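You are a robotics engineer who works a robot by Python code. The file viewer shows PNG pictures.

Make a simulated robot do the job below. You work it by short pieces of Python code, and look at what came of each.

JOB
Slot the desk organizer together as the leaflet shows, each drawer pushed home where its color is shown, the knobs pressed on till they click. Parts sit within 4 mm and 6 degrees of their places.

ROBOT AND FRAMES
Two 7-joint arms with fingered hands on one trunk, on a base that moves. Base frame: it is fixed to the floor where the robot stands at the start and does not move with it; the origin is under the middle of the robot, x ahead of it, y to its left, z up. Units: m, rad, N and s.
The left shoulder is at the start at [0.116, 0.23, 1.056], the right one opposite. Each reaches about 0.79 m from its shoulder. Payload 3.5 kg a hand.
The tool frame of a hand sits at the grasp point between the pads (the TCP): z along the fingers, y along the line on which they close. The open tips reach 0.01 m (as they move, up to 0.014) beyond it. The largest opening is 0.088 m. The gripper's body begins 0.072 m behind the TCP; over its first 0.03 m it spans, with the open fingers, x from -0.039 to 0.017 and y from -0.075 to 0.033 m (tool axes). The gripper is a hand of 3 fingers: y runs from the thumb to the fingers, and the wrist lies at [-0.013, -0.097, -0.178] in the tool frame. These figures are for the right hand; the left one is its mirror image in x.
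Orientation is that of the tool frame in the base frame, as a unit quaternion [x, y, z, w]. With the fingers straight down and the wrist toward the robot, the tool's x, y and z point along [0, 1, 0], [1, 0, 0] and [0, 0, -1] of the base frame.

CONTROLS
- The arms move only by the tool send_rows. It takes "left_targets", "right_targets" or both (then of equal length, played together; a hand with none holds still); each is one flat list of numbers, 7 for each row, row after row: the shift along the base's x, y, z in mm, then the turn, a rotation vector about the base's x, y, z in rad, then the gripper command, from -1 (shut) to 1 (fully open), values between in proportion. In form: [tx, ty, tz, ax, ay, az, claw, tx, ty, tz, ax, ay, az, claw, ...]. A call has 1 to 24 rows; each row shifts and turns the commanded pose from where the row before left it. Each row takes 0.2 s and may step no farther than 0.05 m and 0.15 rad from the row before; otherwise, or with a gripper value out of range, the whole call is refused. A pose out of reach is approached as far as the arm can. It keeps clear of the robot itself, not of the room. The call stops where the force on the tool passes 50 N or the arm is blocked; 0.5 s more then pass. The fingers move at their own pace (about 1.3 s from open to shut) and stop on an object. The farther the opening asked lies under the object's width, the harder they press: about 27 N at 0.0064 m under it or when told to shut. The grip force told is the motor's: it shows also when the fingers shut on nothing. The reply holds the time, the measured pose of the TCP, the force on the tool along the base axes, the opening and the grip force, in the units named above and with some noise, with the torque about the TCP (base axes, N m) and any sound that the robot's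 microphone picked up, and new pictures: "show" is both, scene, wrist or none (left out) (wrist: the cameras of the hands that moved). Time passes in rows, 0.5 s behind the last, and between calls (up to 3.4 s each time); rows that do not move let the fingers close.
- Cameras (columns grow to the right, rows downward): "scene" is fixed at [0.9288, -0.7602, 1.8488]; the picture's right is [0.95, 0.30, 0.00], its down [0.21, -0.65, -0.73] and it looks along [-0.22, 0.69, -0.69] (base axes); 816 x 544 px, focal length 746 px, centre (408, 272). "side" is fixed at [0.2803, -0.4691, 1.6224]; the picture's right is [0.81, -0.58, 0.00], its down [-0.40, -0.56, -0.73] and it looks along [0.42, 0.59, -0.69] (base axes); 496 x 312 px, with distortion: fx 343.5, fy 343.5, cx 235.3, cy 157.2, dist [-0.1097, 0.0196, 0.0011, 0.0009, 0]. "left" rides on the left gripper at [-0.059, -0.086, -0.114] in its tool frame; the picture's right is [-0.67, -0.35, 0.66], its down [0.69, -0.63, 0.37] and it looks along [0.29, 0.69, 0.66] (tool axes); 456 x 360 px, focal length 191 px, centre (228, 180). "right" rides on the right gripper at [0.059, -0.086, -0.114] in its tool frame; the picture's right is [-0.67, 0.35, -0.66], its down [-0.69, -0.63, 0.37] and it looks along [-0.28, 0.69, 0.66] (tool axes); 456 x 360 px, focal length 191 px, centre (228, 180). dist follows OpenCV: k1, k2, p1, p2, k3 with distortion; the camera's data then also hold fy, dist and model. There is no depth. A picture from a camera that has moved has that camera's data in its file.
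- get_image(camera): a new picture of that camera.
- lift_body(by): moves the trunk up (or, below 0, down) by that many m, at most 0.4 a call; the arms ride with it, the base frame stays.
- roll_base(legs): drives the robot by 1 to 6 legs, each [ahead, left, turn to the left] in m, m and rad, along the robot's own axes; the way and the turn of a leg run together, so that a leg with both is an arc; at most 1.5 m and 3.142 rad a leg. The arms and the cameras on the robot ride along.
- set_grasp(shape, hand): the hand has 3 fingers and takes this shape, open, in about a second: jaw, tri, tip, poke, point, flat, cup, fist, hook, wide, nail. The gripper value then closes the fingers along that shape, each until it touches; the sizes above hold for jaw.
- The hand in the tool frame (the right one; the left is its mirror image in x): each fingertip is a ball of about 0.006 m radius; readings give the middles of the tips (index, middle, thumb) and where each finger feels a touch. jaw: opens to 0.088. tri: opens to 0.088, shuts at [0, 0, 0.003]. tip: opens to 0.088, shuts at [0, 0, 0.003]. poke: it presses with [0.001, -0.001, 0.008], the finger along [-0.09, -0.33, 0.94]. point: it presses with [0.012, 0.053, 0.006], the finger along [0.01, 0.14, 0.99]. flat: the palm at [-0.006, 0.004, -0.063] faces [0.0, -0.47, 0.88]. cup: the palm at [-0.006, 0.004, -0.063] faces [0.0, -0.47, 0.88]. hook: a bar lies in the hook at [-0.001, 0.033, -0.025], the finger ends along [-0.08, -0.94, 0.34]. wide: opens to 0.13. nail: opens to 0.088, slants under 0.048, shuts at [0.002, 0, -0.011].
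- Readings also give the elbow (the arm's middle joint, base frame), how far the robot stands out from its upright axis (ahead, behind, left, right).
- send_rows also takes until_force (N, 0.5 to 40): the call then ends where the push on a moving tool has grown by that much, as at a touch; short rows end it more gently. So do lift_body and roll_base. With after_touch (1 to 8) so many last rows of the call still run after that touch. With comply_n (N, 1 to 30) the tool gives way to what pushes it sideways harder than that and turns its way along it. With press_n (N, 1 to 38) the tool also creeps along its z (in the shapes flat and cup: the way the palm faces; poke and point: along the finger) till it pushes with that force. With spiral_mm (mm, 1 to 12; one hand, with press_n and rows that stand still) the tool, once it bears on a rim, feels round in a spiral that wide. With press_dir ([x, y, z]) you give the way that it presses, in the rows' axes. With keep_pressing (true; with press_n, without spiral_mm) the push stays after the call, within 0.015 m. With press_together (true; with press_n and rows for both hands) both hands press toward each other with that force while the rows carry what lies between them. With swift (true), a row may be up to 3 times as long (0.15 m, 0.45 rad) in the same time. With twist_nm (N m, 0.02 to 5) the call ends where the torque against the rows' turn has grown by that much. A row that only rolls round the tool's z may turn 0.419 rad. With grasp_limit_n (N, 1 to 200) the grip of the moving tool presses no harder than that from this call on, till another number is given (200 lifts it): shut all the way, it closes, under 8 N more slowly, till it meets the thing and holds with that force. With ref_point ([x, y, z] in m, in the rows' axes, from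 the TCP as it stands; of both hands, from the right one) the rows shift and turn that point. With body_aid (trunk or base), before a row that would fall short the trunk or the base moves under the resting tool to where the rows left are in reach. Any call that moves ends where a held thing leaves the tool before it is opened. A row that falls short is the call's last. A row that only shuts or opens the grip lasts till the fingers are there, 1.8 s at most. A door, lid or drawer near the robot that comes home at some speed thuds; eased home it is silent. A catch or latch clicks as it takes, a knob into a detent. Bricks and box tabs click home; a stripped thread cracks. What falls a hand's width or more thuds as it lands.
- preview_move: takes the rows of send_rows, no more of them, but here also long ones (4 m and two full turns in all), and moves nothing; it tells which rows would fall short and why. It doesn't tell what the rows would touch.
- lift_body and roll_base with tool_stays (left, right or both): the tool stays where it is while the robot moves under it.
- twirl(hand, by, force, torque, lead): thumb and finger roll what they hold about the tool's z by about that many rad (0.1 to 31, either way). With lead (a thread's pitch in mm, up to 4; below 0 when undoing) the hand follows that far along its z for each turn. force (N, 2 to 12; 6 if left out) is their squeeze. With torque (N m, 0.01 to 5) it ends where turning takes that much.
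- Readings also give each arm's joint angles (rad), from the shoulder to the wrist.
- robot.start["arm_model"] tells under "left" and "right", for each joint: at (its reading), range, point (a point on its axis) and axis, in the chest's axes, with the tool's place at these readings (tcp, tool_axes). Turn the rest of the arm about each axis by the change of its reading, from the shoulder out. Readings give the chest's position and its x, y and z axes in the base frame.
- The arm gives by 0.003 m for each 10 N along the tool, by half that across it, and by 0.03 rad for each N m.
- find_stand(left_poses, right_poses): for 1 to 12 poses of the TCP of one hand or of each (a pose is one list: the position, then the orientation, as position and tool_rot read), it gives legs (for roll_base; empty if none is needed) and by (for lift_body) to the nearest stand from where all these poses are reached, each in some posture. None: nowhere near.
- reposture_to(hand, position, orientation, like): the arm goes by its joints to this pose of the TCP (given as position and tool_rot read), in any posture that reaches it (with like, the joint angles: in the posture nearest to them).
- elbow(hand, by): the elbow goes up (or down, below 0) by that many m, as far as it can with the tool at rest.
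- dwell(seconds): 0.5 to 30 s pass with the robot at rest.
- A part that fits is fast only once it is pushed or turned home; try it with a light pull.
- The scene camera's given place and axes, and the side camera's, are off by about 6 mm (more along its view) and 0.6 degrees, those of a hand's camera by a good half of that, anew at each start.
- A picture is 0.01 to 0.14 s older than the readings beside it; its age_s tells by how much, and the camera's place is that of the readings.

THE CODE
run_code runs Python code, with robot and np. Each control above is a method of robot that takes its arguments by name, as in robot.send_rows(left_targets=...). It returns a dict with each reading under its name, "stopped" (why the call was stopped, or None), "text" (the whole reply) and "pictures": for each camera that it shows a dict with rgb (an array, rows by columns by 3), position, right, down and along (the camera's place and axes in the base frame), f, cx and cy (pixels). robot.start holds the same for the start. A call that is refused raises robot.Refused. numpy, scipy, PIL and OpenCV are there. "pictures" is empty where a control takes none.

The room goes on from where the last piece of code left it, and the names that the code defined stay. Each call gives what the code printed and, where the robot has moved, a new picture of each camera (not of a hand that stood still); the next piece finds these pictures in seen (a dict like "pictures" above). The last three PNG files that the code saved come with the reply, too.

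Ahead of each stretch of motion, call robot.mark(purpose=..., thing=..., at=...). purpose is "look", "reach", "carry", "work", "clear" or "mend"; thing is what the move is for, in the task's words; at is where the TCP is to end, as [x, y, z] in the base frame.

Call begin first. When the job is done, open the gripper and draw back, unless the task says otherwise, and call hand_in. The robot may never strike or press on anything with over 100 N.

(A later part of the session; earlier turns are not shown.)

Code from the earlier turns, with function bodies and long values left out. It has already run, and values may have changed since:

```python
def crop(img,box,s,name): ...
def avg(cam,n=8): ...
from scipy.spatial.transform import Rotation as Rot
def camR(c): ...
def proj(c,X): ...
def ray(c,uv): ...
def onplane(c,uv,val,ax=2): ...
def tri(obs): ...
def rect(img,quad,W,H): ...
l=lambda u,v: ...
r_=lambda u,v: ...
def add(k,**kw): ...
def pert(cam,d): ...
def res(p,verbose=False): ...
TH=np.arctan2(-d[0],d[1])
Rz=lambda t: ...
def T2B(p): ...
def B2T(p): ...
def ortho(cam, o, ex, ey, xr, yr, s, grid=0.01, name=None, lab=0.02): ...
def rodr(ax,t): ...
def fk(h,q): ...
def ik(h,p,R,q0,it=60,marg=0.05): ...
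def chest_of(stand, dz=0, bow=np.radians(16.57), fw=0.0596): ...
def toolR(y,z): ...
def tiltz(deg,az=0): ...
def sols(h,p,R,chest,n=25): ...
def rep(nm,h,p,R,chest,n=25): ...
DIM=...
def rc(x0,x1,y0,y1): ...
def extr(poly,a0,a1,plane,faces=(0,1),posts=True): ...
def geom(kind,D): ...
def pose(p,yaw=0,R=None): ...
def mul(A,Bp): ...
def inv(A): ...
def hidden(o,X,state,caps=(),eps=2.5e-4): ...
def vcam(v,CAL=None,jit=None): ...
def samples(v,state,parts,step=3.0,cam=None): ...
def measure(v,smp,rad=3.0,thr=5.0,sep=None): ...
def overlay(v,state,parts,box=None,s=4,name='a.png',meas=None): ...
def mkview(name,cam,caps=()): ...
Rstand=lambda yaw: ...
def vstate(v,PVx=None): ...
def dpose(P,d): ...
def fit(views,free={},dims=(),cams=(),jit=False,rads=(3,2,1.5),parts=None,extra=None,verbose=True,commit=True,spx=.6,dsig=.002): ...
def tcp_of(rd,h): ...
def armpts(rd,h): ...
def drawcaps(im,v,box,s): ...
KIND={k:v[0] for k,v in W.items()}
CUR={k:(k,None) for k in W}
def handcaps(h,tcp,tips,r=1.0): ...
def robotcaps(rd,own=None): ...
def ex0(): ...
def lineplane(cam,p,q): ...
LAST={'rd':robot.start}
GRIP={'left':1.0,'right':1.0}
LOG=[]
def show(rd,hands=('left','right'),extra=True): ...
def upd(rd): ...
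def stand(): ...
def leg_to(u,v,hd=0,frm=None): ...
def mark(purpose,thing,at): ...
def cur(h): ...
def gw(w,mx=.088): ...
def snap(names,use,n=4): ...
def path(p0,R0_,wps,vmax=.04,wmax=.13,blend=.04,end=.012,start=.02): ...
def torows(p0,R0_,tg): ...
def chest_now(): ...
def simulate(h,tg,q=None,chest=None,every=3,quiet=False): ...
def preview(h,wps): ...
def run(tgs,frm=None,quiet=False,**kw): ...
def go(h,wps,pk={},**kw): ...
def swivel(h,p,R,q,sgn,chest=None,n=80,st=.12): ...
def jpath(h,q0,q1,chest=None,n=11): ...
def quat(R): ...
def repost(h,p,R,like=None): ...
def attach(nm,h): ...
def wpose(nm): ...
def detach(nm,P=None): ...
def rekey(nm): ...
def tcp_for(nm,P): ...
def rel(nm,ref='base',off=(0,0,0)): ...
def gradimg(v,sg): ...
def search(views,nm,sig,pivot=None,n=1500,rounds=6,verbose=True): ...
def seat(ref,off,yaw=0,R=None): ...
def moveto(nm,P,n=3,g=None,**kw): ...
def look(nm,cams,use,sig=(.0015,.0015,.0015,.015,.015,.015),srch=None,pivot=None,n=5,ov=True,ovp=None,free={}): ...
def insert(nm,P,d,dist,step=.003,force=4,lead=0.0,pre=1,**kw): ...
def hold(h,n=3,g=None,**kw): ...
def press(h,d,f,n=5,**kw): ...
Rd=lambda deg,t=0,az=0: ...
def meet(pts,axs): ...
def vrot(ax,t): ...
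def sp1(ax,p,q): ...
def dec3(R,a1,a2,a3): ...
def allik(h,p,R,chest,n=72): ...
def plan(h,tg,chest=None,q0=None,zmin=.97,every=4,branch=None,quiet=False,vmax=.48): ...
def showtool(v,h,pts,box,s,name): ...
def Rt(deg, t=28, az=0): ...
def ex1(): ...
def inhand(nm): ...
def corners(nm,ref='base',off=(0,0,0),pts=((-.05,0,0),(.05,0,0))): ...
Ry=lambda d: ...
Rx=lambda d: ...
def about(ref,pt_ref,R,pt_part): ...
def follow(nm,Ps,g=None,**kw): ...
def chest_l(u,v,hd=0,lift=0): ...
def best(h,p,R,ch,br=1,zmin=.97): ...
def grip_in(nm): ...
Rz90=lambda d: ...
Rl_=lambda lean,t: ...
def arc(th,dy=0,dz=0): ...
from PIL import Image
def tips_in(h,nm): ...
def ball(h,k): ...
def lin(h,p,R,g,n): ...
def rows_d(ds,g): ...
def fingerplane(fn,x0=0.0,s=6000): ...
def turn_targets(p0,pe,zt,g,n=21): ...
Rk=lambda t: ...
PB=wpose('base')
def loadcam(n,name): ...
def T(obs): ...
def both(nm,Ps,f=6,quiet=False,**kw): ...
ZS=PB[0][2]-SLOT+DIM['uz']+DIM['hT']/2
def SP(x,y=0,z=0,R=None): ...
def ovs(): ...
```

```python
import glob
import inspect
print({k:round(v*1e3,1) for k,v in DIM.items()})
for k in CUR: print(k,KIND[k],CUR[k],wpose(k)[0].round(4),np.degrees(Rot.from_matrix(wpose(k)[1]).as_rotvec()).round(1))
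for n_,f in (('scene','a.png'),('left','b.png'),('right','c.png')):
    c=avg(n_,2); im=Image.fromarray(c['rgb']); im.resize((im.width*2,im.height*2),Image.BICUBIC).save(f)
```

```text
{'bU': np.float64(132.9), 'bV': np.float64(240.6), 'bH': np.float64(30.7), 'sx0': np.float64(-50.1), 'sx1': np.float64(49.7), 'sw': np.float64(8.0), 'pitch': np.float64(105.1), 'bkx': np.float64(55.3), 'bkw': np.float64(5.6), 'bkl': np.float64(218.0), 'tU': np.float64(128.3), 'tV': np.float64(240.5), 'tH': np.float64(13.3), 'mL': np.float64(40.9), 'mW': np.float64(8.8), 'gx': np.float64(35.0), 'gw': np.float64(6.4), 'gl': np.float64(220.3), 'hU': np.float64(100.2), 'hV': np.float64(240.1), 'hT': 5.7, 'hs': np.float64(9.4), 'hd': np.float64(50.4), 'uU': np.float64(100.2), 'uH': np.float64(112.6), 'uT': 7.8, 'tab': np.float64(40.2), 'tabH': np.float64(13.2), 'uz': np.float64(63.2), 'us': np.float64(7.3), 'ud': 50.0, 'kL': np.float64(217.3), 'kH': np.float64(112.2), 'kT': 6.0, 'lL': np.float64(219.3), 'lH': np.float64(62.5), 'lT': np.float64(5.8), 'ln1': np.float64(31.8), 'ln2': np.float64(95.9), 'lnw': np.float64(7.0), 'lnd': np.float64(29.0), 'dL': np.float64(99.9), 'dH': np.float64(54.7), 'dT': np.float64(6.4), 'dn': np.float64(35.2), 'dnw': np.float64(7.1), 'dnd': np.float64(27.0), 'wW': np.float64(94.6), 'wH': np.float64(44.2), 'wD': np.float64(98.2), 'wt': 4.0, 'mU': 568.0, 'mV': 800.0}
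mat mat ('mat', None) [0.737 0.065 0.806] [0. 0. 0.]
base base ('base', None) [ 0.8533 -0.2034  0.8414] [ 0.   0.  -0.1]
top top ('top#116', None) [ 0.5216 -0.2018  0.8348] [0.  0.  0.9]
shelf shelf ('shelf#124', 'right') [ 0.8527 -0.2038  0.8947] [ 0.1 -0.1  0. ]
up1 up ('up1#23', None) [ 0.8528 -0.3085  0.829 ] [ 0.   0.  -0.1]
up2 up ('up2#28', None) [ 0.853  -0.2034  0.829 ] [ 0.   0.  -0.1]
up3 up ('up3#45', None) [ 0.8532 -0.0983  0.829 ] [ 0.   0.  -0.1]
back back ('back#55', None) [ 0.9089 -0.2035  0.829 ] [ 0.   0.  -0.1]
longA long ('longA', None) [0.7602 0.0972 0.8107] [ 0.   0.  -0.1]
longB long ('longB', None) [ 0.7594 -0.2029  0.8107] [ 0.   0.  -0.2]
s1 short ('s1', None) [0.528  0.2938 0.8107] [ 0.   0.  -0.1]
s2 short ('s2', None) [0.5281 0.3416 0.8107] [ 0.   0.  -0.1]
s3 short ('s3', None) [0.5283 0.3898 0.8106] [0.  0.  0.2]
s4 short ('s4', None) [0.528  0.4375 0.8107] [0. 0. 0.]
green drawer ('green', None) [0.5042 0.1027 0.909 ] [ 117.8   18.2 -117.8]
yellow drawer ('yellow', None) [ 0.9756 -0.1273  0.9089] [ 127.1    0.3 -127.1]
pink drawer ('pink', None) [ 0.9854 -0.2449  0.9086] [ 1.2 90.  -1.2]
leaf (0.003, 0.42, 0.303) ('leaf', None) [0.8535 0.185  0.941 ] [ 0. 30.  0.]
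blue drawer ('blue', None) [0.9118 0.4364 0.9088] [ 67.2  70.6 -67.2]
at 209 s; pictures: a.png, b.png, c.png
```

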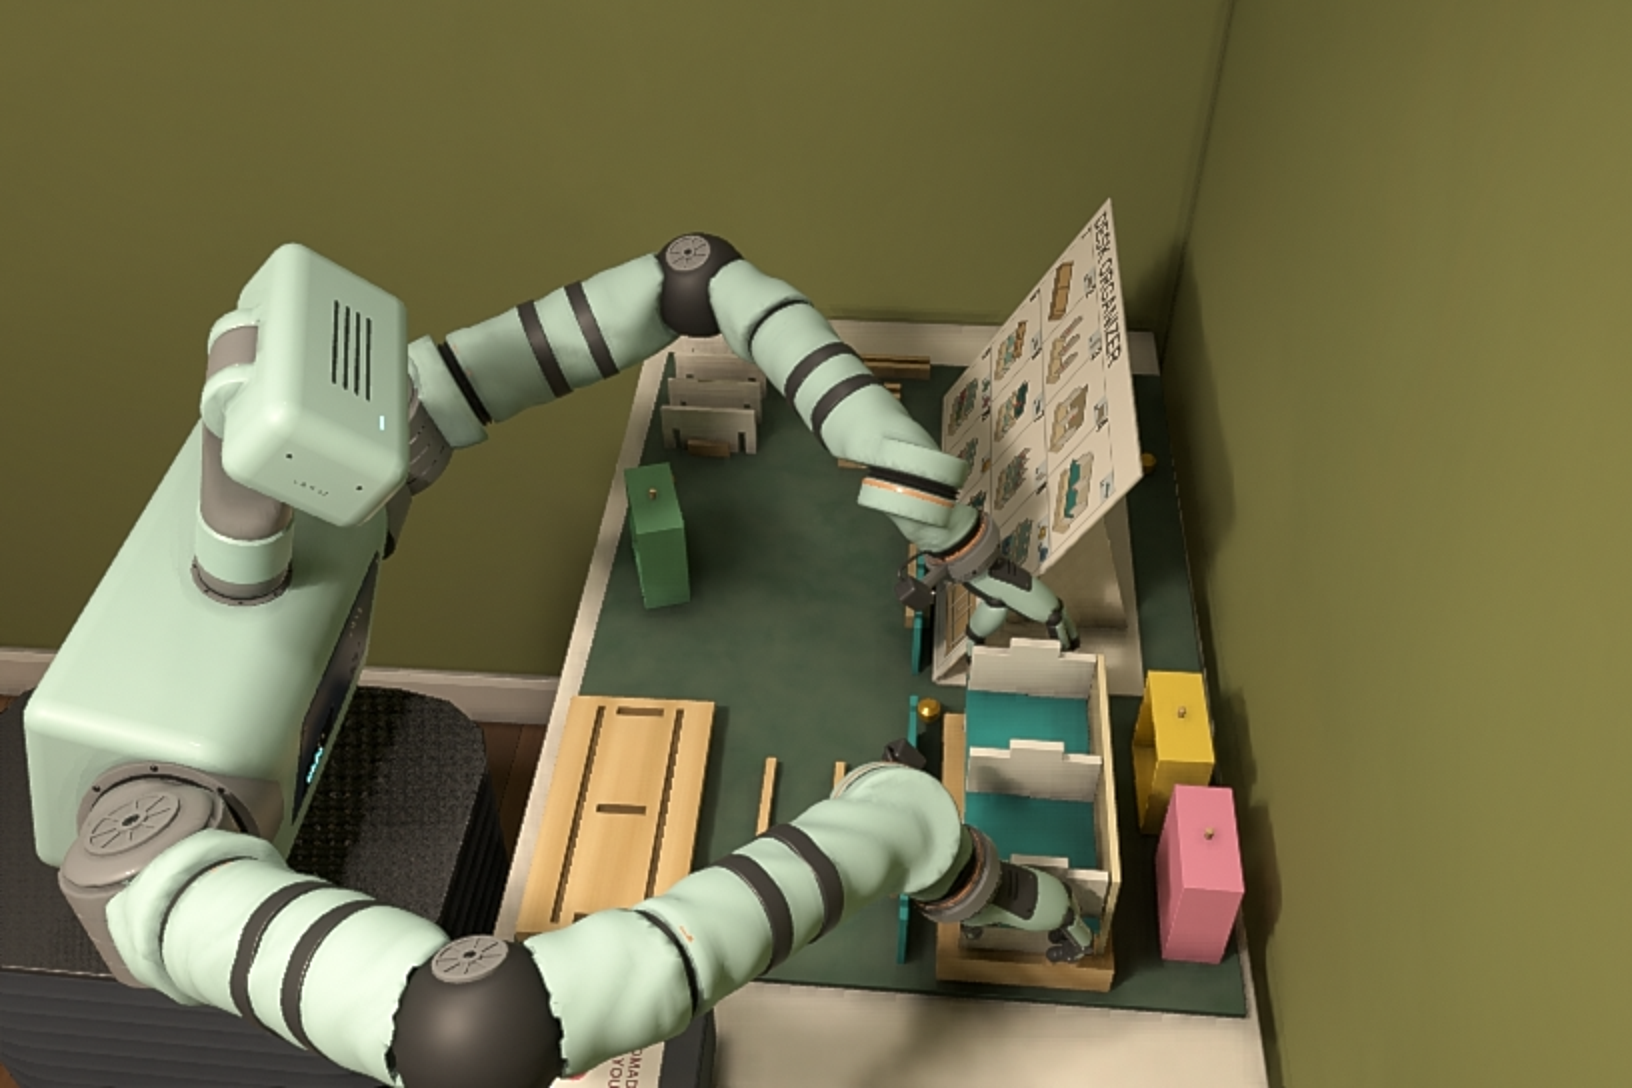

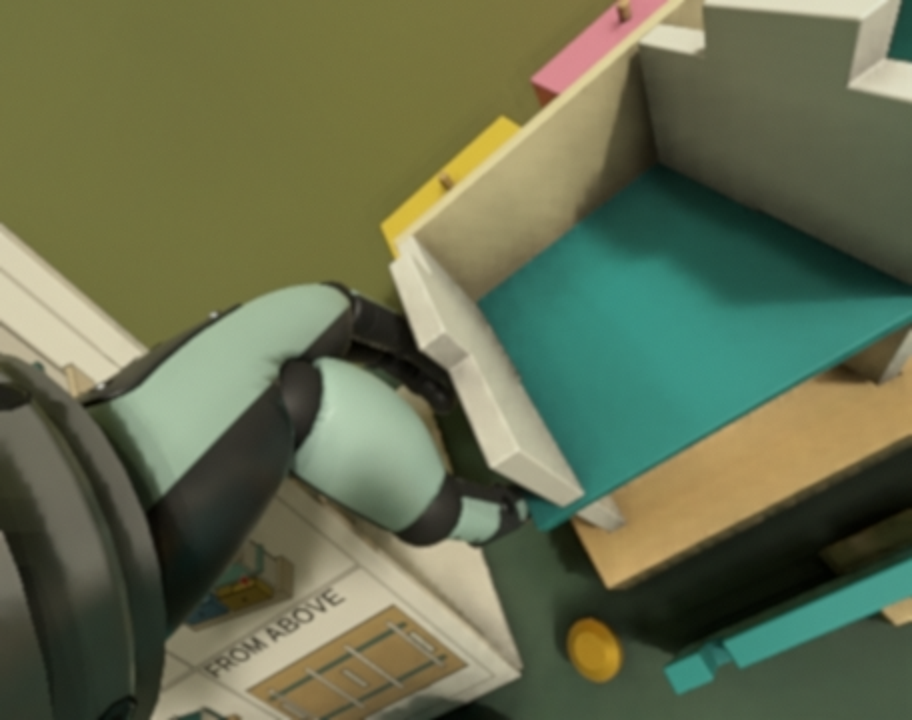

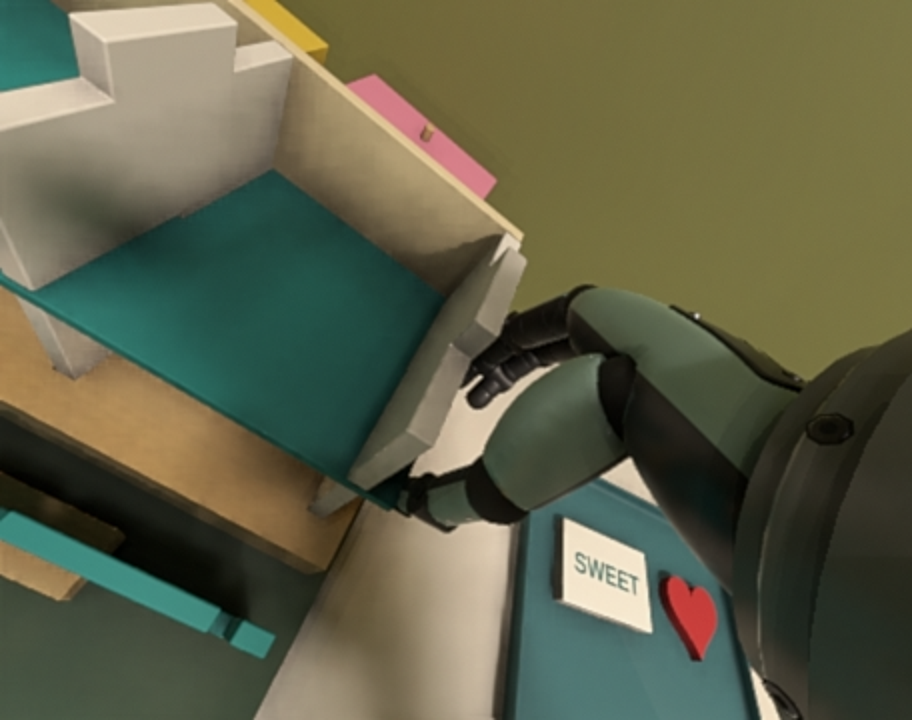

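```python
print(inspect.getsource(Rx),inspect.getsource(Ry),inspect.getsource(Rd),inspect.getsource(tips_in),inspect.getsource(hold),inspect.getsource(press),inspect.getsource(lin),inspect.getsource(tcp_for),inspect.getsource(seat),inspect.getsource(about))
print(stand(),chest_now()[0],chest_l(.16,-.198,0,-.012)[0])
for su in (.16,.12,.09,.06,.03):
  for lift in (-.012,.04):
    for pit in (0,6,12):
        ch=chest_l(su,-.198,0,lift); o=[]
        for h,sg in (('left',1),('right',-1)):
            R=Ry(pit)@Rx(-10*sg)@Rd(3.6*sg)
            for p in ((.5216,-.202+sg*.133,.829),(.853,-.2034+sg*.128,.965),(.853,-.2034+sg*.128,.947)):
                o.append(best(h,np.array(p),R,ch))
        print(su,lift,pit,[None if x is None else (float(x[0]),float(x[1])) for x in o])
```

```text
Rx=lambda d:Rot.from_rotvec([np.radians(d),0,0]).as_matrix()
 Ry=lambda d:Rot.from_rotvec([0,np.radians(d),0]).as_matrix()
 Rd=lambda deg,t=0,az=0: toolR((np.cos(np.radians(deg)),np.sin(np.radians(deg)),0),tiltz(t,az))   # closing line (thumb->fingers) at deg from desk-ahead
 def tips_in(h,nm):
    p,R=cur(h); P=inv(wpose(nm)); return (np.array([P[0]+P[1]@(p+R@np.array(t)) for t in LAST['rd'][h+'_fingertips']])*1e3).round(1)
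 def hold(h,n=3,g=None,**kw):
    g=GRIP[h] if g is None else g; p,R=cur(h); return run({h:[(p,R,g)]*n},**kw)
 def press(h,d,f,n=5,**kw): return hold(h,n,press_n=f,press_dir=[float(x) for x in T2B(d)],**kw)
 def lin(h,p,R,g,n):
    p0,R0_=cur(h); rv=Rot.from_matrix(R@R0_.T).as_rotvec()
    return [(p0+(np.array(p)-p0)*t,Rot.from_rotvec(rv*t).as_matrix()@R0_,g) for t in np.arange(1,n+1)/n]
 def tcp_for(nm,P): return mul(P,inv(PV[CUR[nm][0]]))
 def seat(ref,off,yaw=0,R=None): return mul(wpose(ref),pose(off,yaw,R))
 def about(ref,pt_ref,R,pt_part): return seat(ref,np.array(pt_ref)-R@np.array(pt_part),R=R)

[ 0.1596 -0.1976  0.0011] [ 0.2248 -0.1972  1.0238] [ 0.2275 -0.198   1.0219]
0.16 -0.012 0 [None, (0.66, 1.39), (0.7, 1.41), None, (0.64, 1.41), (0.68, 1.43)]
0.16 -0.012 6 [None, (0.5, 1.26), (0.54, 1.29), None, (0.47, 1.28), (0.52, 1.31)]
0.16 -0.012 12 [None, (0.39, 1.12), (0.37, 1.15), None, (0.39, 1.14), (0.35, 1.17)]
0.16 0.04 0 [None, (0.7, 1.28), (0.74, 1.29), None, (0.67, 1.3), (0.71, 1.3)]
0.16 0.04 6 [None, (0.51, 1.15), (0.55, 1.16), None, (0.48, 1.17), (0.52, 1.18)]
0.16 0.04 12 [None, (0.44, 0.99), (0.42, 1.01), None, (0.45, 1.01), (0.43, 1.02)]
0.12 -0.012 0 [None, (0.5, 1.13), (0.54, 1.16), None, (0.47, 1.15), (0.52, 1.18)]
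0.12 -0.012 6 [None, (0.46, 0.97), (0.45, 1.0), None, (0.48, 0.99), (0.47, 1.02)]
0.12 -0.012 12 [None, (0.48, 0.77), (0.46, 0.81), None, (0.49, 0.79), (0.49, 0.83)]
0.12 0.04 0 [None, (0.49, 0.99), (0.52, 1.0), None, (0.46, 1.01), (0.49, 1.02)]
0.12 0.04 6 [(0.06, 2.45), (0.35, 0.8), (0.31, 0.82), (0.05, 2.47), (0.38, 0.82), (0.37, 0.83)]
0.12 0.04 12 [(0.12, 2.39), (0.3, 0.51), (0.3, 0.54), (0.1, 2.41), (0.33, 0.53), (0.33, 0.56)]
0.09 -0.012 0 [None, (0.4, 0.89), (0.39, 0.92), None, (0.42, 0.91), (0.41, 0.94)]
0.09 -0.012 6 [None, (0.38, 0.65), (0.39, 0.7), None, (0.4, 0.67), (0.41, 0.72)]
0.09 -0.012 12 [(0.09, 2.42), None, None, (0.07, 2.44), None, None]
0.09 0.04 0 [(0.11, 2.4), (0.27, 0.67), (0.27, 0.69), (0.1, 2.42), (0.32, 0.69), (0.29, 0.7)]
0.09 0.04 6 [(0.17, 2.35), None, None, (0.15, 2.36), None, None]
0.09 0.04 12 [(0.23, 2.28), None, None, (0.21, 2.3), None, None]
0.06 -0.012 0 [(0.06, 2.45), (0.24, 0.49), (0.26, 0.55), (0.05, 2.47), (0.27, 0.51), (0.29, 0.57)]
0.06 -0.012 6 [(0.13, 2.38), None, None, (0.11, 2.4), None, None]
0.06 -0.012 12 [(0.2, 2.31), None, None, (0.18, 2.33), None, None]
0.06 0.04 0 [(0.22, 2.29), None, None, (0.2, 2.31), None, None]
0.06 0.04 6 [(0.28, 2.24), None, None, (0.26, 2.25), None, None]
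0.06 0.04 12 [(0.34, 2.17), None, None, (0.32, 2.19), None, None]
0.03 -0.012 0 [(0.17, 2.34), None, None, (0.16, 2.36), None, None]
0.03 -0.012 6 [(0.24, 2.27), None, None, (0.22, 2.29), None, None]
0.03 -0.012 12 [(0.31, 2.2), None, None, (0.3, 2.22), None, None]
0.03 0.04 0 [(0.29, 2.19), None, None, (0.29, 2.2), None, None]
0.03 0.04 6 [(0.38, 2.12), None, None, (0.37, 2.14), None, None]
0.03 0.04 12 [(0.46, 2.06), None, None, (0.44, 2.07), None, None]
at 209 s; pictures: none, as the robot has not moved
```

```python
S_=[]
for rd in LOG:
    if 'robot x, y, heading' in rd:
        x,y,hd=rd['robot x, y, heading']; p=B2T([x,y,0]); s=(round(p[0],2),round(p[1],2),round(np.degrees(hd-TH)))
        if not S_ or S_[-1]!=s: S_.append(s)
print([(float(a),float(b),c) for a,b,c in S_])
Image.fromarray(robot.start['pictures']['scene']['rgb']).resize((1224,816)).save('a.png')
Image.fromarray(robot.start['pictures']['side']['rgb']).resize((992,624)).save('b.png')
RL=Rx(-10)@Rd(3.6); RR=Rx(10)@Rd(-3.6)
for h in ('left','right'):
    print(h,tips_in(h,'shelf')); p,R=cur(h); print(np.degrees(Rot.from_matrix(R@(RL if h=='left' else RR).T).as_rotvec()).round(2))
```

```text
[(0.16, -0.2, 0)]
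left [[ 20.  123.9  -3.1]
 [ 18.4 135.   -3.8]
 [-37.3 125.   -0.1]]
[1.06 1.22 0.07]
right [[  17.2 -124.8   -4.8]
 [  17.5 -138.4   -8.1]
 [ -39.9 -125.5   -3.6]]
[ 0.57  1.32 -0.51]
at 209 s; pictures: a.png, b.png
```

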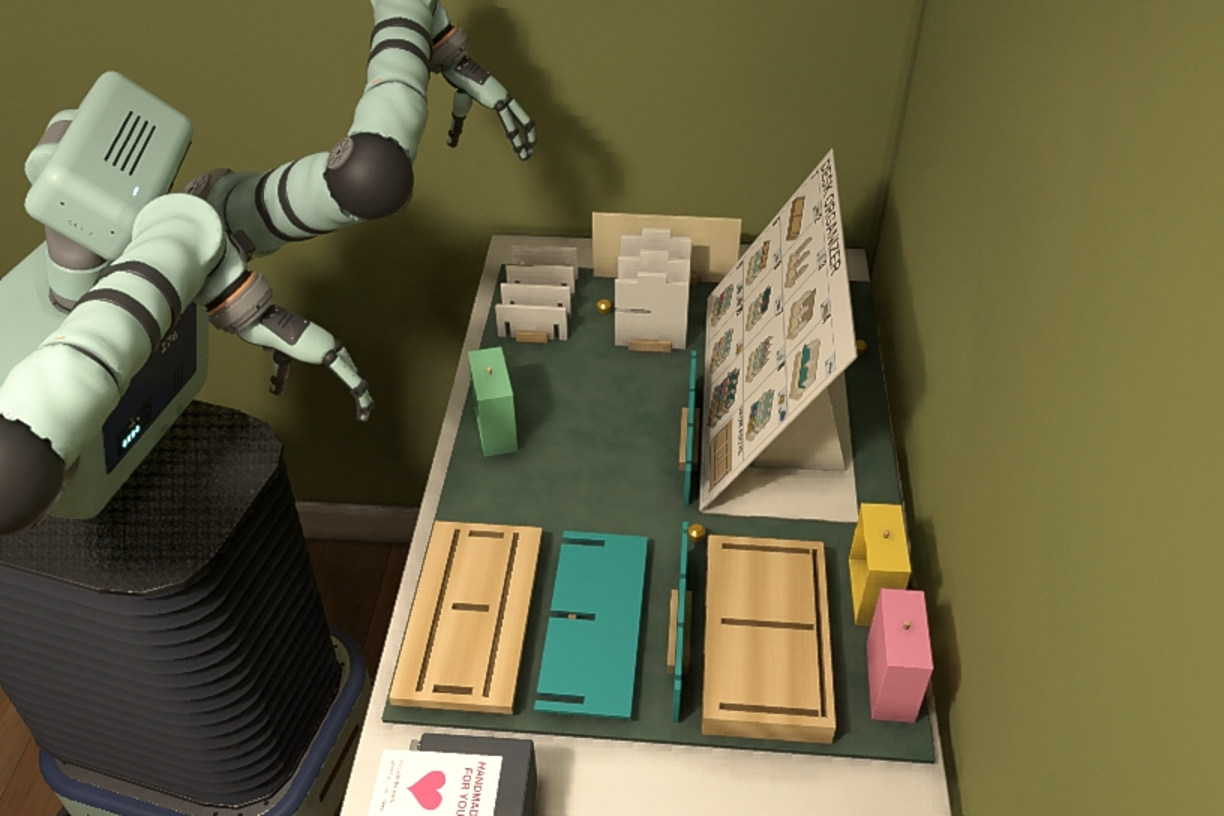

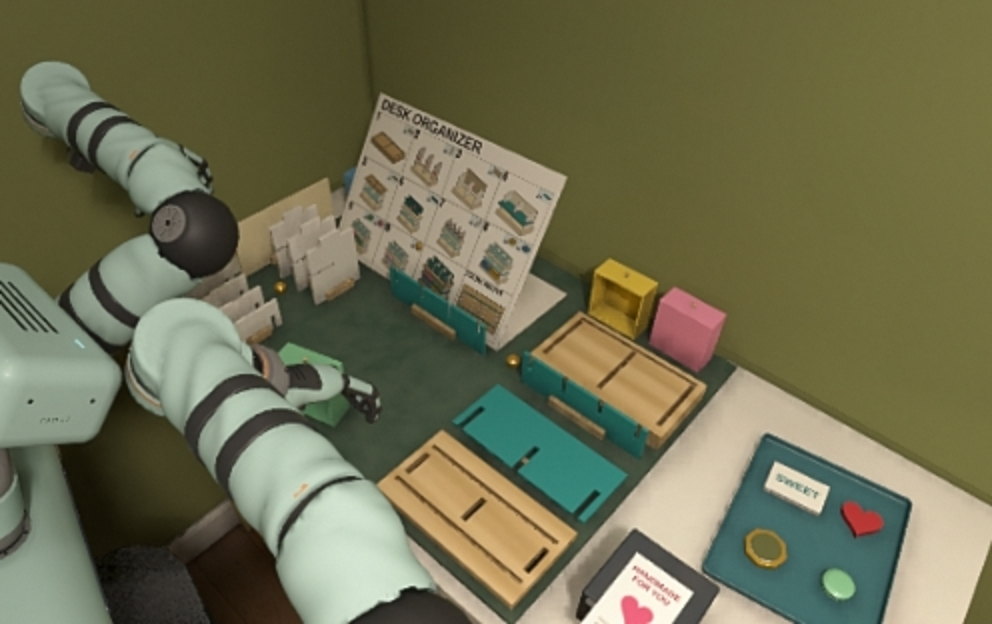

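```python
detach('shelf',pose((.8530,-.2036,.8947),-0.1))
RLt=Rz(np.radians(.9))@RL; RRt=Rz(np.radians(.9))@RR
pl,Rl=cur('left'); pr,Rr=cur('right'); gL=GRIP['left']; gR=GRIP['right']
tl=[(pl+[0,.004,-.0015],Rl,gL),(pl+[-.002,.009,-.002],Rl,gL)]; trr=[(pr+[0,-.004,0],Rr,gR),(pr+[-.002,-.008,0],Rr,gR)]
tl+=path(tl[-1][0],Rl,[((.665,-.066,.884),RLt,gL)],start=.015); trr+=path(trr[-1][0],Rr,[((.667,-.337,.884),RRt,gR)],start=.015)
print(len(tl),len(trr)); simulate('left',tl); simulate('right',trr)
mark('clear','shelf',(.665,-.066,.884))
m=run({'left':tl,'right':trr})
if not m.get('stopped'):
    mark('reach','top',(.523,-.066,.884))
    rd=robot.roll_base(legs=[leg_to(.018,-.198,0)]); m=upd(rd); show(m); print(stand())
```

```text
9 9
0 ok [ 0.843 -0.075  0.895] q [ 2.01  0.97 -1.61  1.48 -2.1   1.15 -2.26] el [0.55 0.16 1.11] wr [ 0.75 -0.04  1.07]
3 ok [ 0.801 -0.069  0.892] q [ 2.02  1.08 -1.62  1.71 -2.18  1.17 -2.12] el [0.53 0.19 1.12] wr [ 0.71 -0.03  1.07]
6 ok [ 0.697 -0.067  0.886] q [ 2.06  1.26 -1.64  2.18 -2.38  1.3  -1.83] el [0.5  0.23 1.13] wr [ 0.6  -0.03  1.06]
8 ok [ 0.665 -0.066  0.884] q [ 2.07  1.3  -1.64  2.31 -2.43  1.35 -1.76] el [0.49 0.24 1.13] wr [ 0.57 -0.03  1.06]
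0 ok [ 0.841 -0.336  0.893] q [ 2.12  1.02 -1.8   1.51 -1.95  0.99 -2.2 ] el [ 0.54 -0.56  1.13] wr [ 0.75 -0.37  1.07]
3 ok [ 0.8   -0.339  0.891] q [ 2.15  1.11 -1.82  1.73 -2.06  1.01 -2.05] el [ 0.52 -0.58  1.14] wr [ 0.71 -0.38  1.07]
6 ok [ 0.698 -0.338  0.886] q [ 2.23  1.28 -1.86  2.18 -2.3   1.13 -1.77] el [ 0.48 -0.62  1.16] wr [ 0.6  -0.38  1.06]
8 ok [ 0.667 -0.337  0.884] q [ 2.25  1.32 -1.87  2.3  -2.37  1.18 -1.7 ] el [ 0.48 -0.63  1.16] wr [ 0.57 -0.38  1.06]
left p [ 0.6662 -0.0696  0.8802] y [ 0.998  0.067 -0.007] z [ 0.005 -0.178 -0.984] F [-0.6  0.2  0. ] M [-0.02 -0.03  0.01] w 0.0447 gf 0.1
   q [ 2.05  1.3  -1.62  2.32 -2.45  1.36 -1.75] el [0.489 0.236 1.13 ] tips [[-0.0045, 0.0293, 0.0029], [0.0089, 0.0283, 0.0027], [0.0002, -0.0293, 0.0022]]
right p [ 0.6651 -0.3349  0.8824] y [ 0.999 -0.046 -0.009] z [-0.     0.176 -0.984] F [0.2 0.5 0.2] M [ 0.   -0.03 -0.01] w 0.0463 gf 0.0
   q [ 2.22  1.33 -1.83  2.32 -2.39  1.21 -1.7 ] el [ 0.475 -0.628  1.157] tips [[0.0052, 0.0284, 0.0029], [-0.0088, 0.0298, 0.0037], [-0.0005, -0.0301, 0.0032]]
  > left joints allow a turn about the tool's z of: [0.873, -5.585]
  > right joints allow a turn about the tool's z of: [5.236, -0.698]
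   err mm [ 1.2 -3.6 -3.8] deg [-0.26 -0.22 -0.62]
   err mm [-1.9  2.1 -1.6] deg [ 0.15 -0.14  0.01]
left p [ 0.5226 -0.0692  0.8826] y [ 0.998  0.067 -0.007] z [ 0.005 -0.178 -0.984] F [0.1 0.1 0.5] M [ 0.01 -0.   -0.01] w 0.0447 gf 0.1
   q [ 2.05  1.3  -1.62  2.32 -2.44  1.36 -1.76] el [0.348 0.236 1.129] tips [[-0.0045, 0.0293, 0.0029], [0.0089, 0.0283, 0.0027], [0.0002, -0.0293, 0.0022]]
right p [ 0.5217 -0.3335  0.884 ] y [ 0.999 -0.046 -0.007] z [ 0.001  0.175 -0.985] F [-0.3 -0.4  0.2] M [-0.02 -0.01  0.02] w 0.0463 gf 0.0
   q [ 2.22  1.32 -1.83  2.32 -2.39  1.21 -1.7 ] el [ 0.337 -0.63   1.156] tips [[0.0052, 0.0284, 0.0029], [-0.0088, 0.0298, 0.0037], [-0.0005, -0.0301, 0.0032]]
[ 0.0171 -0.1989  0.0011]
at 213 s; pictures: scene, right, left, side
```

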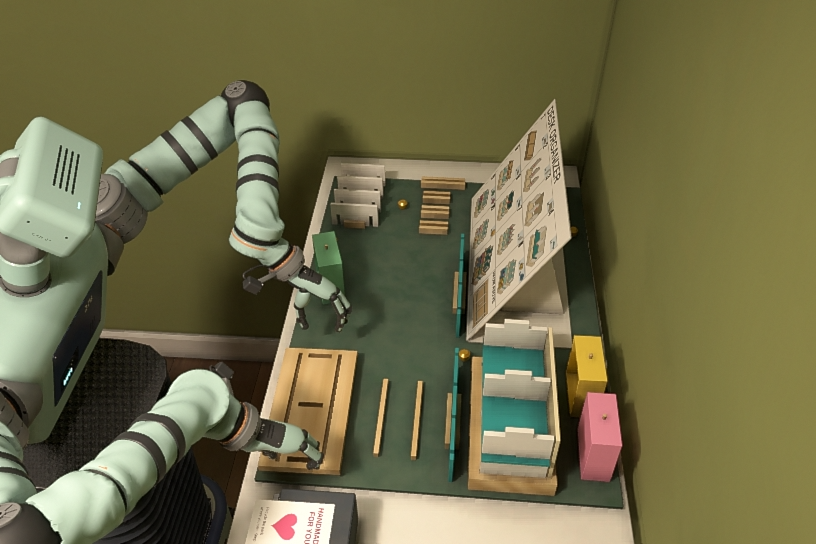

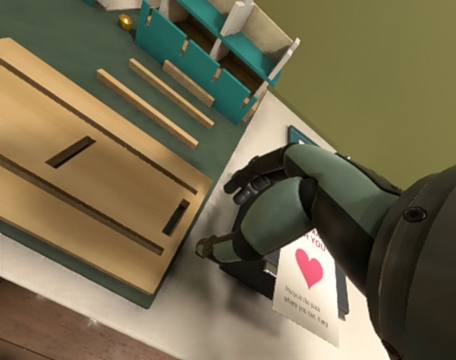

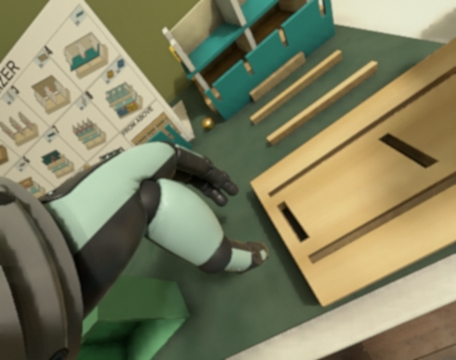

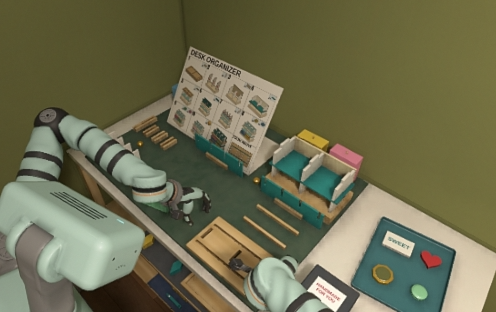

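```python
Vs=look('top',['left','right','scene','side'],['top','longB','base'],sig=(.0015,.0015,.0005,.002,.002,.01),ovp=['top'])
overlay(Vs[2],vstate(Vs[2]),['up1','up2','up3','back','shelf','base'],name='c.png')
for h in ('left','right'): print(h,tips_in(h,'top'))
```

```text
views: [('left', 434, 0.23), ('right', 500, 0.19), ('scene', 375, 0.16), ('side', 185, 0.16)]
top#126 [ 0.5221 -0.2024  0.8355] rv [0. 0. 1.] moved [ 0.6 -0.6  0.7  0.   0.   0.1] sd [0.1 0.1 0.2 0.1 0.1 0.1]
left [[ 32.2 129.7  44.8]
 [ 30.6 142.9  42.6]
 [-26.5 131.5  45.1]]
right [[  26.  -127.2   46.4]
 [  26.5 -141.    43.1]
 [ -32.7 -129.1   45.5]]
at 213 s; pictures: a.png, b.png, c.png
```

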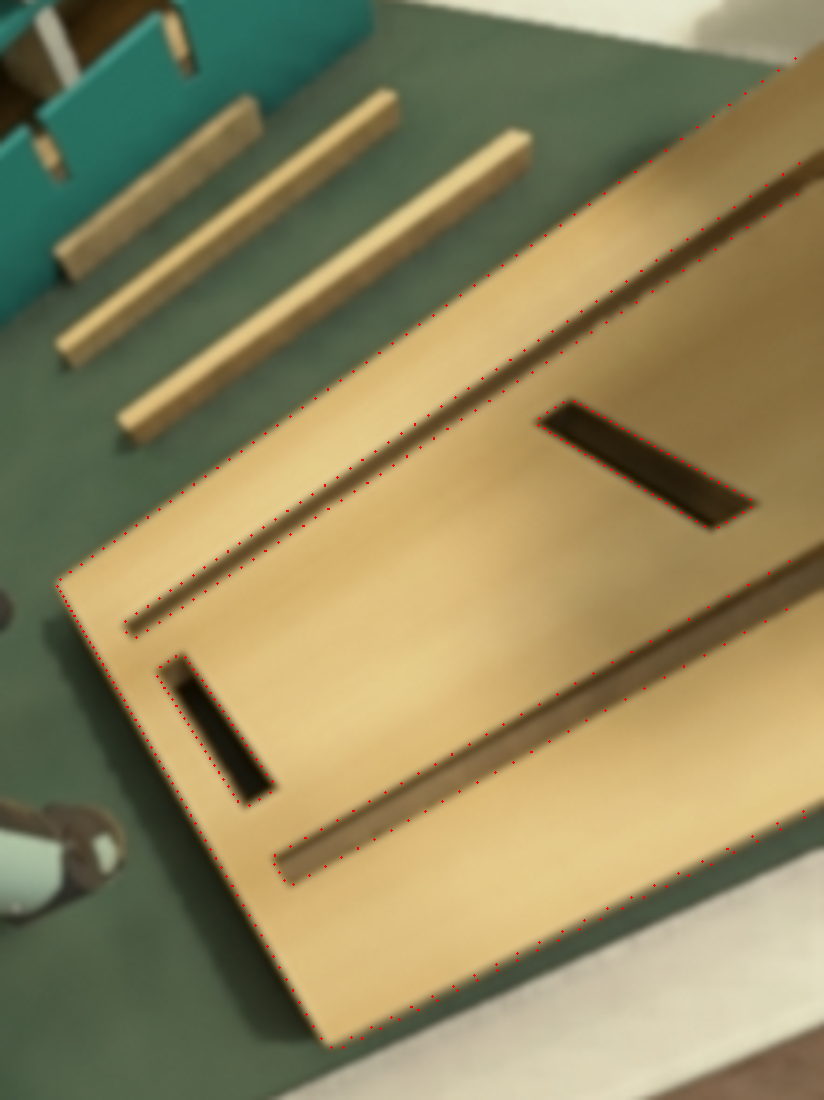

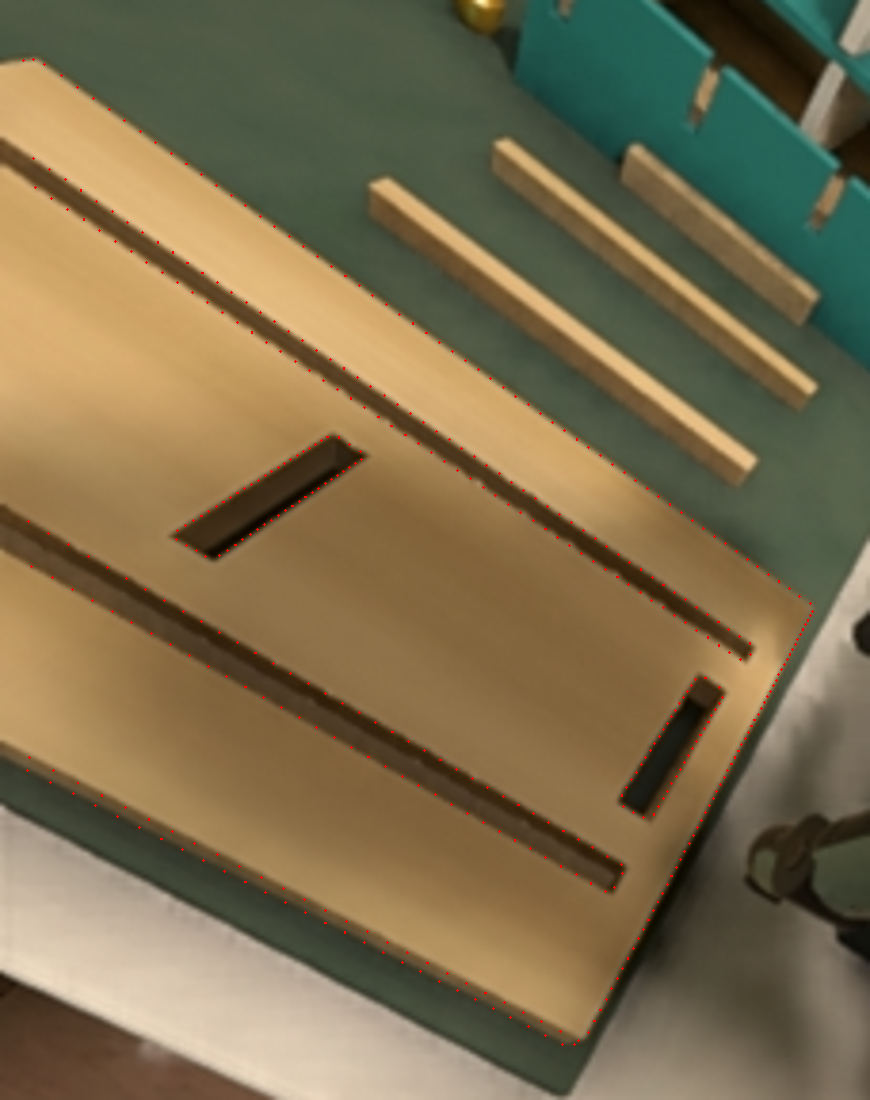

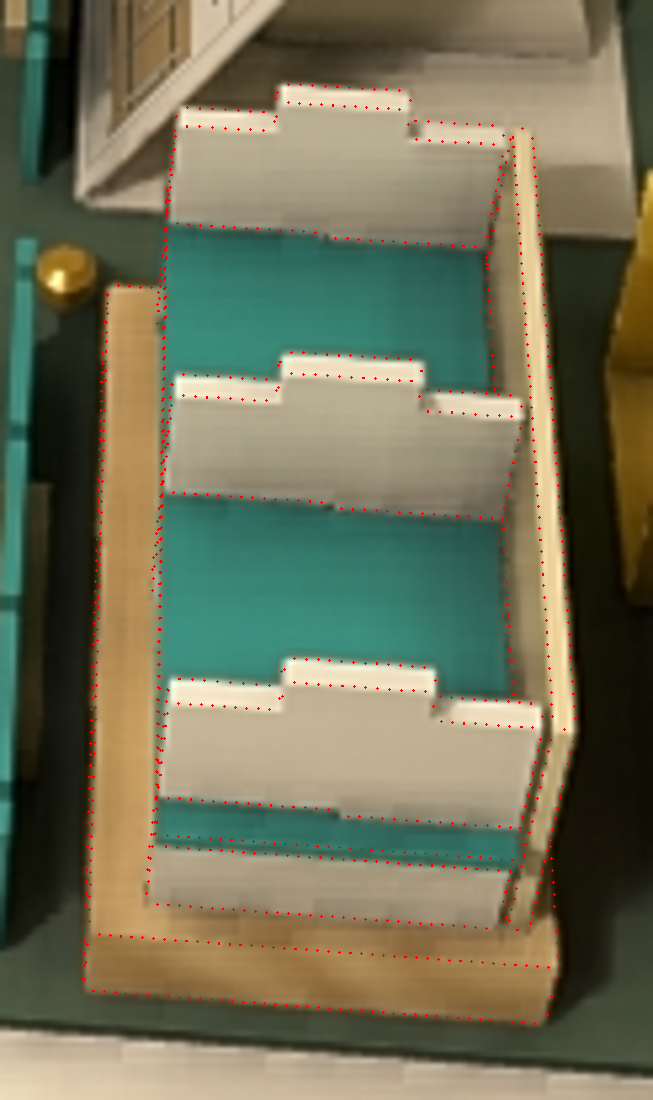

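```python
def hand_to_part(h,nm,target_mid,R=None):
    """TCP pose so that the mean of index and thumb balls lies at target_mid (part frame, m)"""
    p,R0_=cur(h); R=R0_ if R is None else R; t=np.array(LAST['rd'][h+'_fingertips']); mid=(t[0]+t[2])/2; P=wpose(nm)
    return P[0]+P[1]@np.array(target_mid)-R@mid,R
Rw=wpose('top')[1]
pL,RL1=hand_to_part('left','top',(0,.1315,-.008),Rw@Rx(-10)@Rd(3.2))
pR,RR1=hand_to_part('right','top',(0,-.1315,-.008),Rw@Rx(10)@Rd(-2.8))
print(pL,pR)
tl=path(*cur('left'),[(pL+[0,0,.025],RL1,gL),(pL,RL1,gL)],vmax=.025,blend=.01,end=.008); trr=path(*cur('right'),[(pR+[0,0,.025],RR1,gR),(pR,RR1,gR)],vmax=.025,blend=.01,end=.008)
simulate('left',tl,quiet=True); simulate('right',trr,quiet=True)
mark('reach','top',pL)
m=run({'left':tl,'right':trr})
for h in ('left','right'): print(h,tips_in(h,'top'))
```

```text
[ 0.5197 -0.0684  0.8297] [ 0.5252 -0.3367  0.8301]
left p [ 0.5211 -0.0699  0.8292] y [ 0.998  0.065 -0.009] z [ 0.003 -0.177 -0.984] F [ 0.6 -0.  -0.1] M [ 0.   -0.03 -0.02] w 0.0447 gf 0.0
   q [ 1.93  1.25 -1.67  2.33 -2.63  1.34 -1.65] el [0.359 0.235 1.101] tips [[-0.0045, 0.0293, 0.0029], [0.0089, 0.0283, 0.0027], [0.0002, -0.0293, 0.0022]]
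right p [ 0.5272 -0.3367  0.8298] y [ 0.999 -0.031 -0.012] z [-0.006  0.175 -0.985] F [-0.1 -0.5 -0.3] M [ 0.01 -0.02 -0.05] w 0.0463 gf 0.1
   q [ 2.08  1.28 -1.86  2.31 -2.56  1.16 -1.61] el [ 0.353 -0.627  1.128] tips [[0.0052, 0.0284, 0.0029], [-0.0088, 0.0298, 0.0037], [-0.0005, -0.0301, 0.0032]]
  > left joints allow a turn about the tool's z of: [0.873, -5.585]
  > right joints allow a turn about the tool's z of: [5.236, -0.698]
   err mm [ 1.4 -1.5 -0.5] deg [-0.2  -0.1  -0.39]
   err mm [ 2.   0.1 -0.3] deg [ 0.08  0.16 -0.04]
left [[ 30.8 129.   -8.6]
 [ 29.1 142.1 -10.8]
 [-28.  130.9  -8.3]]
right [[  31.4 -130.1   -7.9]
 [  32.1 -143.8  -11.2]
 [ -27.3 -132.8   -8.6]]
at 214 s; pictures: scene, right, left, side
```

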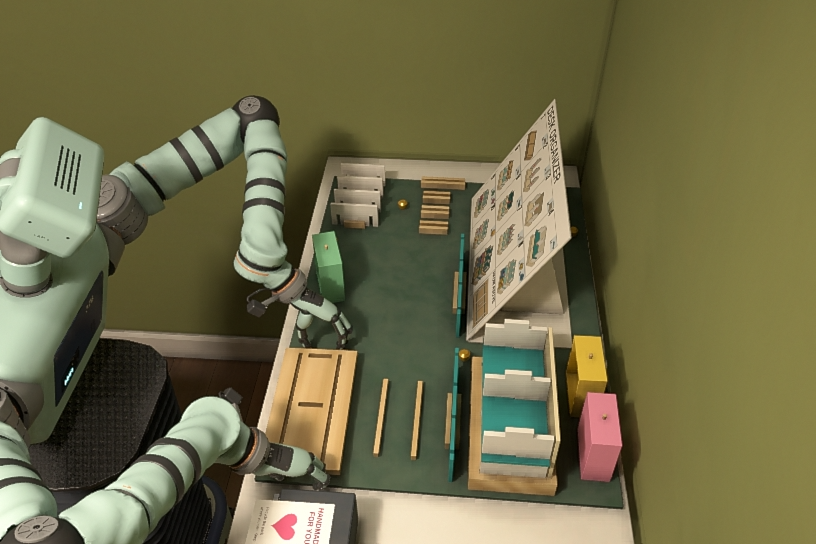

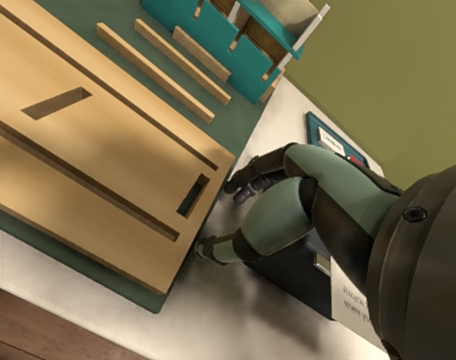

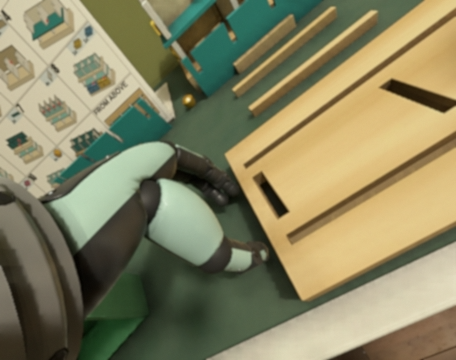

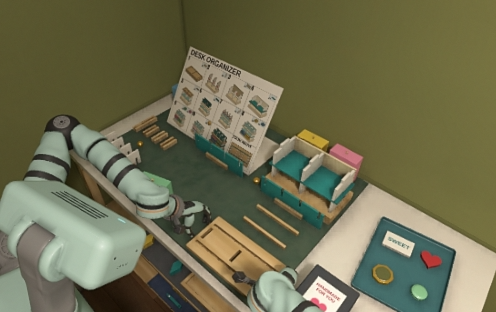

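```python
mark('carry','top',(.853,-.332,.947))
P=wpose('top')
m=both('top',[P]*4,f=8)
for h in ('left','right'): print(h,tips_in(h,'top'),m[h+'_touch'])
```

```text
left p [ 0.5214 -0.0746  0.8284] y [ 0.997  0.074 -0.013] z [-0.    -0.172 -0.985] F [ 0.7  1.9 -0.6] M [-0.03  0.03  0.02] w 0.0447 gf 0.1
   q [ 1.94  1.22 -1.67  2.32 -2.63  1.36 -1.64] el [0.365 0.228 1.105] tips [[-0.0045, 0.0293, 0.0029], [0.0089, 0.0283, 0.0027], [0.0002, -0.0293, 0.0022]]
right p [ 0.5272 -0.3317  0.8294] y [ 0.999 -0.033 -0.012] z [-0.006  0.175 -0.984] F [-0.1 -1.9  0.6] M [-0.01  0.03 -0.02] w 0.0463 gf 0.1
   q [ 2.09  1.26 -1.86  2.31 -2.57  1.18 -1.59] el [ 0.356 -0.62   1.128] tips [[0.0052, 0.0284, 0.0029], [-0.0088, 0.0298, 0.0037], [-0.0005, -0.0301, 0.0032]]
  > left_mean force: [0.01, 0.36, -0.15]
  > left_touch: [[-0.0092, 0.0284, 0.0041], -, -]
  > right_mean force: [-0.02, -0.3, -0.18]
  > right_touch: [[0.0091, 0.0299, 0.0035], -, -]
  > left joints allow a turn about the tool's z of: [0.873, -5.585]
  > right joints allow a turn about the tool's z of: [5.236, -0.873]
left [[ 30.9 124.6  -9.6]
 [ 29.2 137.7 -11.7]
 [-27.8 126.   -9. ]] [[-0.0092, 0.0284, 0.0041], None, None]
right [[  31.5 -125.2   -8.3]
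 [  32.2 -138.9  -11.6]
 [ -27.2 -127.8   -9. ]] [[0.0091, 0.0299, 0.0035], None, None]
at 216 s; pictures: scene, right, left, side
```

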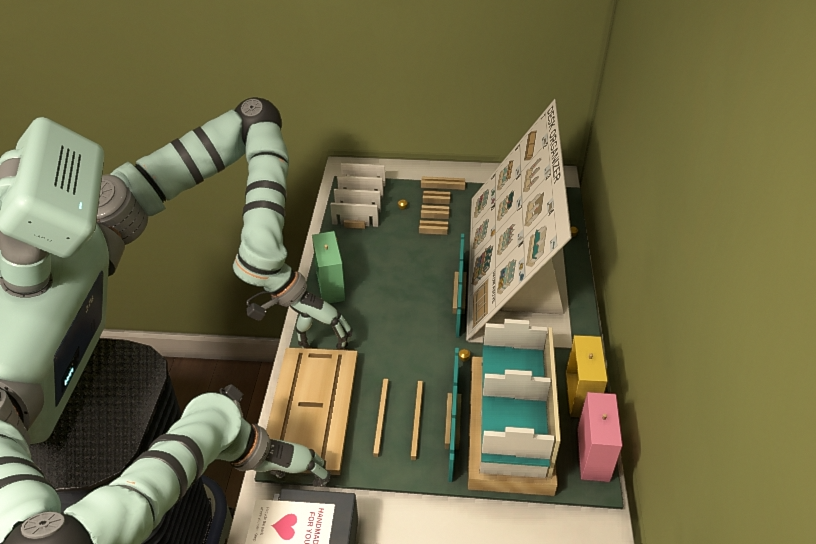

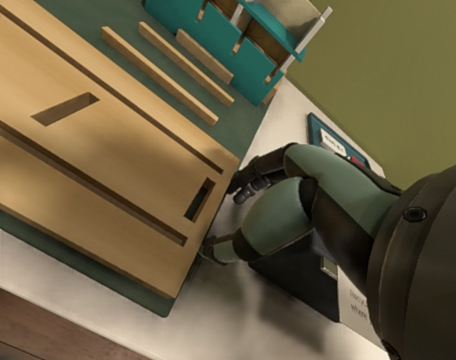

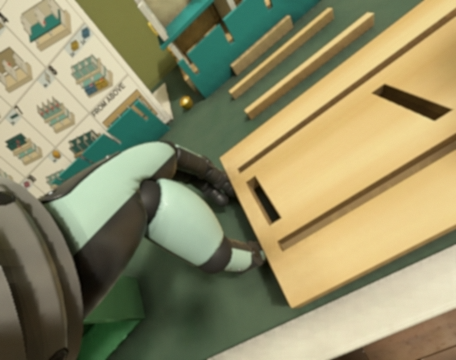

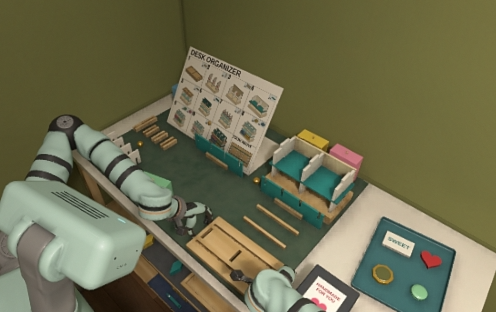

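```python
tg={}
for h,a in (('left',1.0),('right',-2.0)):
    p,R=cur(h); b=p+R@np.array(LAST['rd'][h+'_fingertips'][0]); dR=Rz(np.radians(a)); tg[h]=[(b+dR@(p-b)+[0,0,.0008 if h=='left' else 0],dR@R,GRIP[h])]
m=run(tg,quiet=True)
P=wpose('top')
m=both('top',[P]*5,f=8)
for h in ('left','right'): print(h,tips_in(h,'top'),m[h+'_touch'])
```

```text
left p [ 0.5214 -0.0766  0.8297] y [ 0.996  0.093 -0.014] z [ 0.002 -0.169 -0.986] F [ 0.6  7.  -0.8] M [0.03 0.04 0.  ] w 0.0461 gf 0.1
   q [ 1.95  1.21 -1.67  2.32 -2.63  1.38 -1.63] el [0.368 0.226 1.099] tips [[-0.0045, 0.0293, 0.0029], [0.0089, 0.0283, 0.0027], [0.0006, -0.0299, 0.0028]]
right p [ 0.5275 -0.329   0.83  ] y [ 0.998 -0.063 -0.015] z [-0.004  0.172 -0.985] F [ 0.3 -6.5  0.1] M [-0.01  0.02  0.  ] w 0.0458 gf 0.0
   q [ 2.09  1.24 -1.86  2.3  -2.57  1.21 -1.57] el [ 0.357 -0.616  1.128] tips [[0.0052, 0.0294, 0.0029], [-0.0088, 0.0298, 0.0037], [-0.0015, -0.0303, 0.0021]]
  > left_mean force: [-1.63, 5.63, -0.55]
  > left_touch: [[-0.0084, 0.0288, 0.0044], -, [-0.0038, -0.0302, 0.002]]
  > right_mean force: [1.2, -5.55, -0.35]
  > right_touch: [[0.0081, 0.0275, 0.0046], -, [0.0043, -0.0299, 0.0036]]
  > left joints allow a turn about the tool's z of: [0.873, -5.585]
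  > right joints allow a turn about the tool's z of: [5.236, -0.873]
left [[ 31.  123.1  -8.3]
 [ 29.  136.2 -10.4]
 [-28.4 123.6  -8.3]] [[-0.0084, 0.0288, 0.0044], None, [-0.0038, -0.0302, 0.002]]
right [[  32.9 -123.4   -7.8]
 [  32.1 -137.   -11. ]
 [ -27.2 -125.4   -7.4]] [[0.0081, 0.0275, 0.0046], None, [0.0043, -0.0299, 0.0036]]
at 218 s; pictures: scene, side
```

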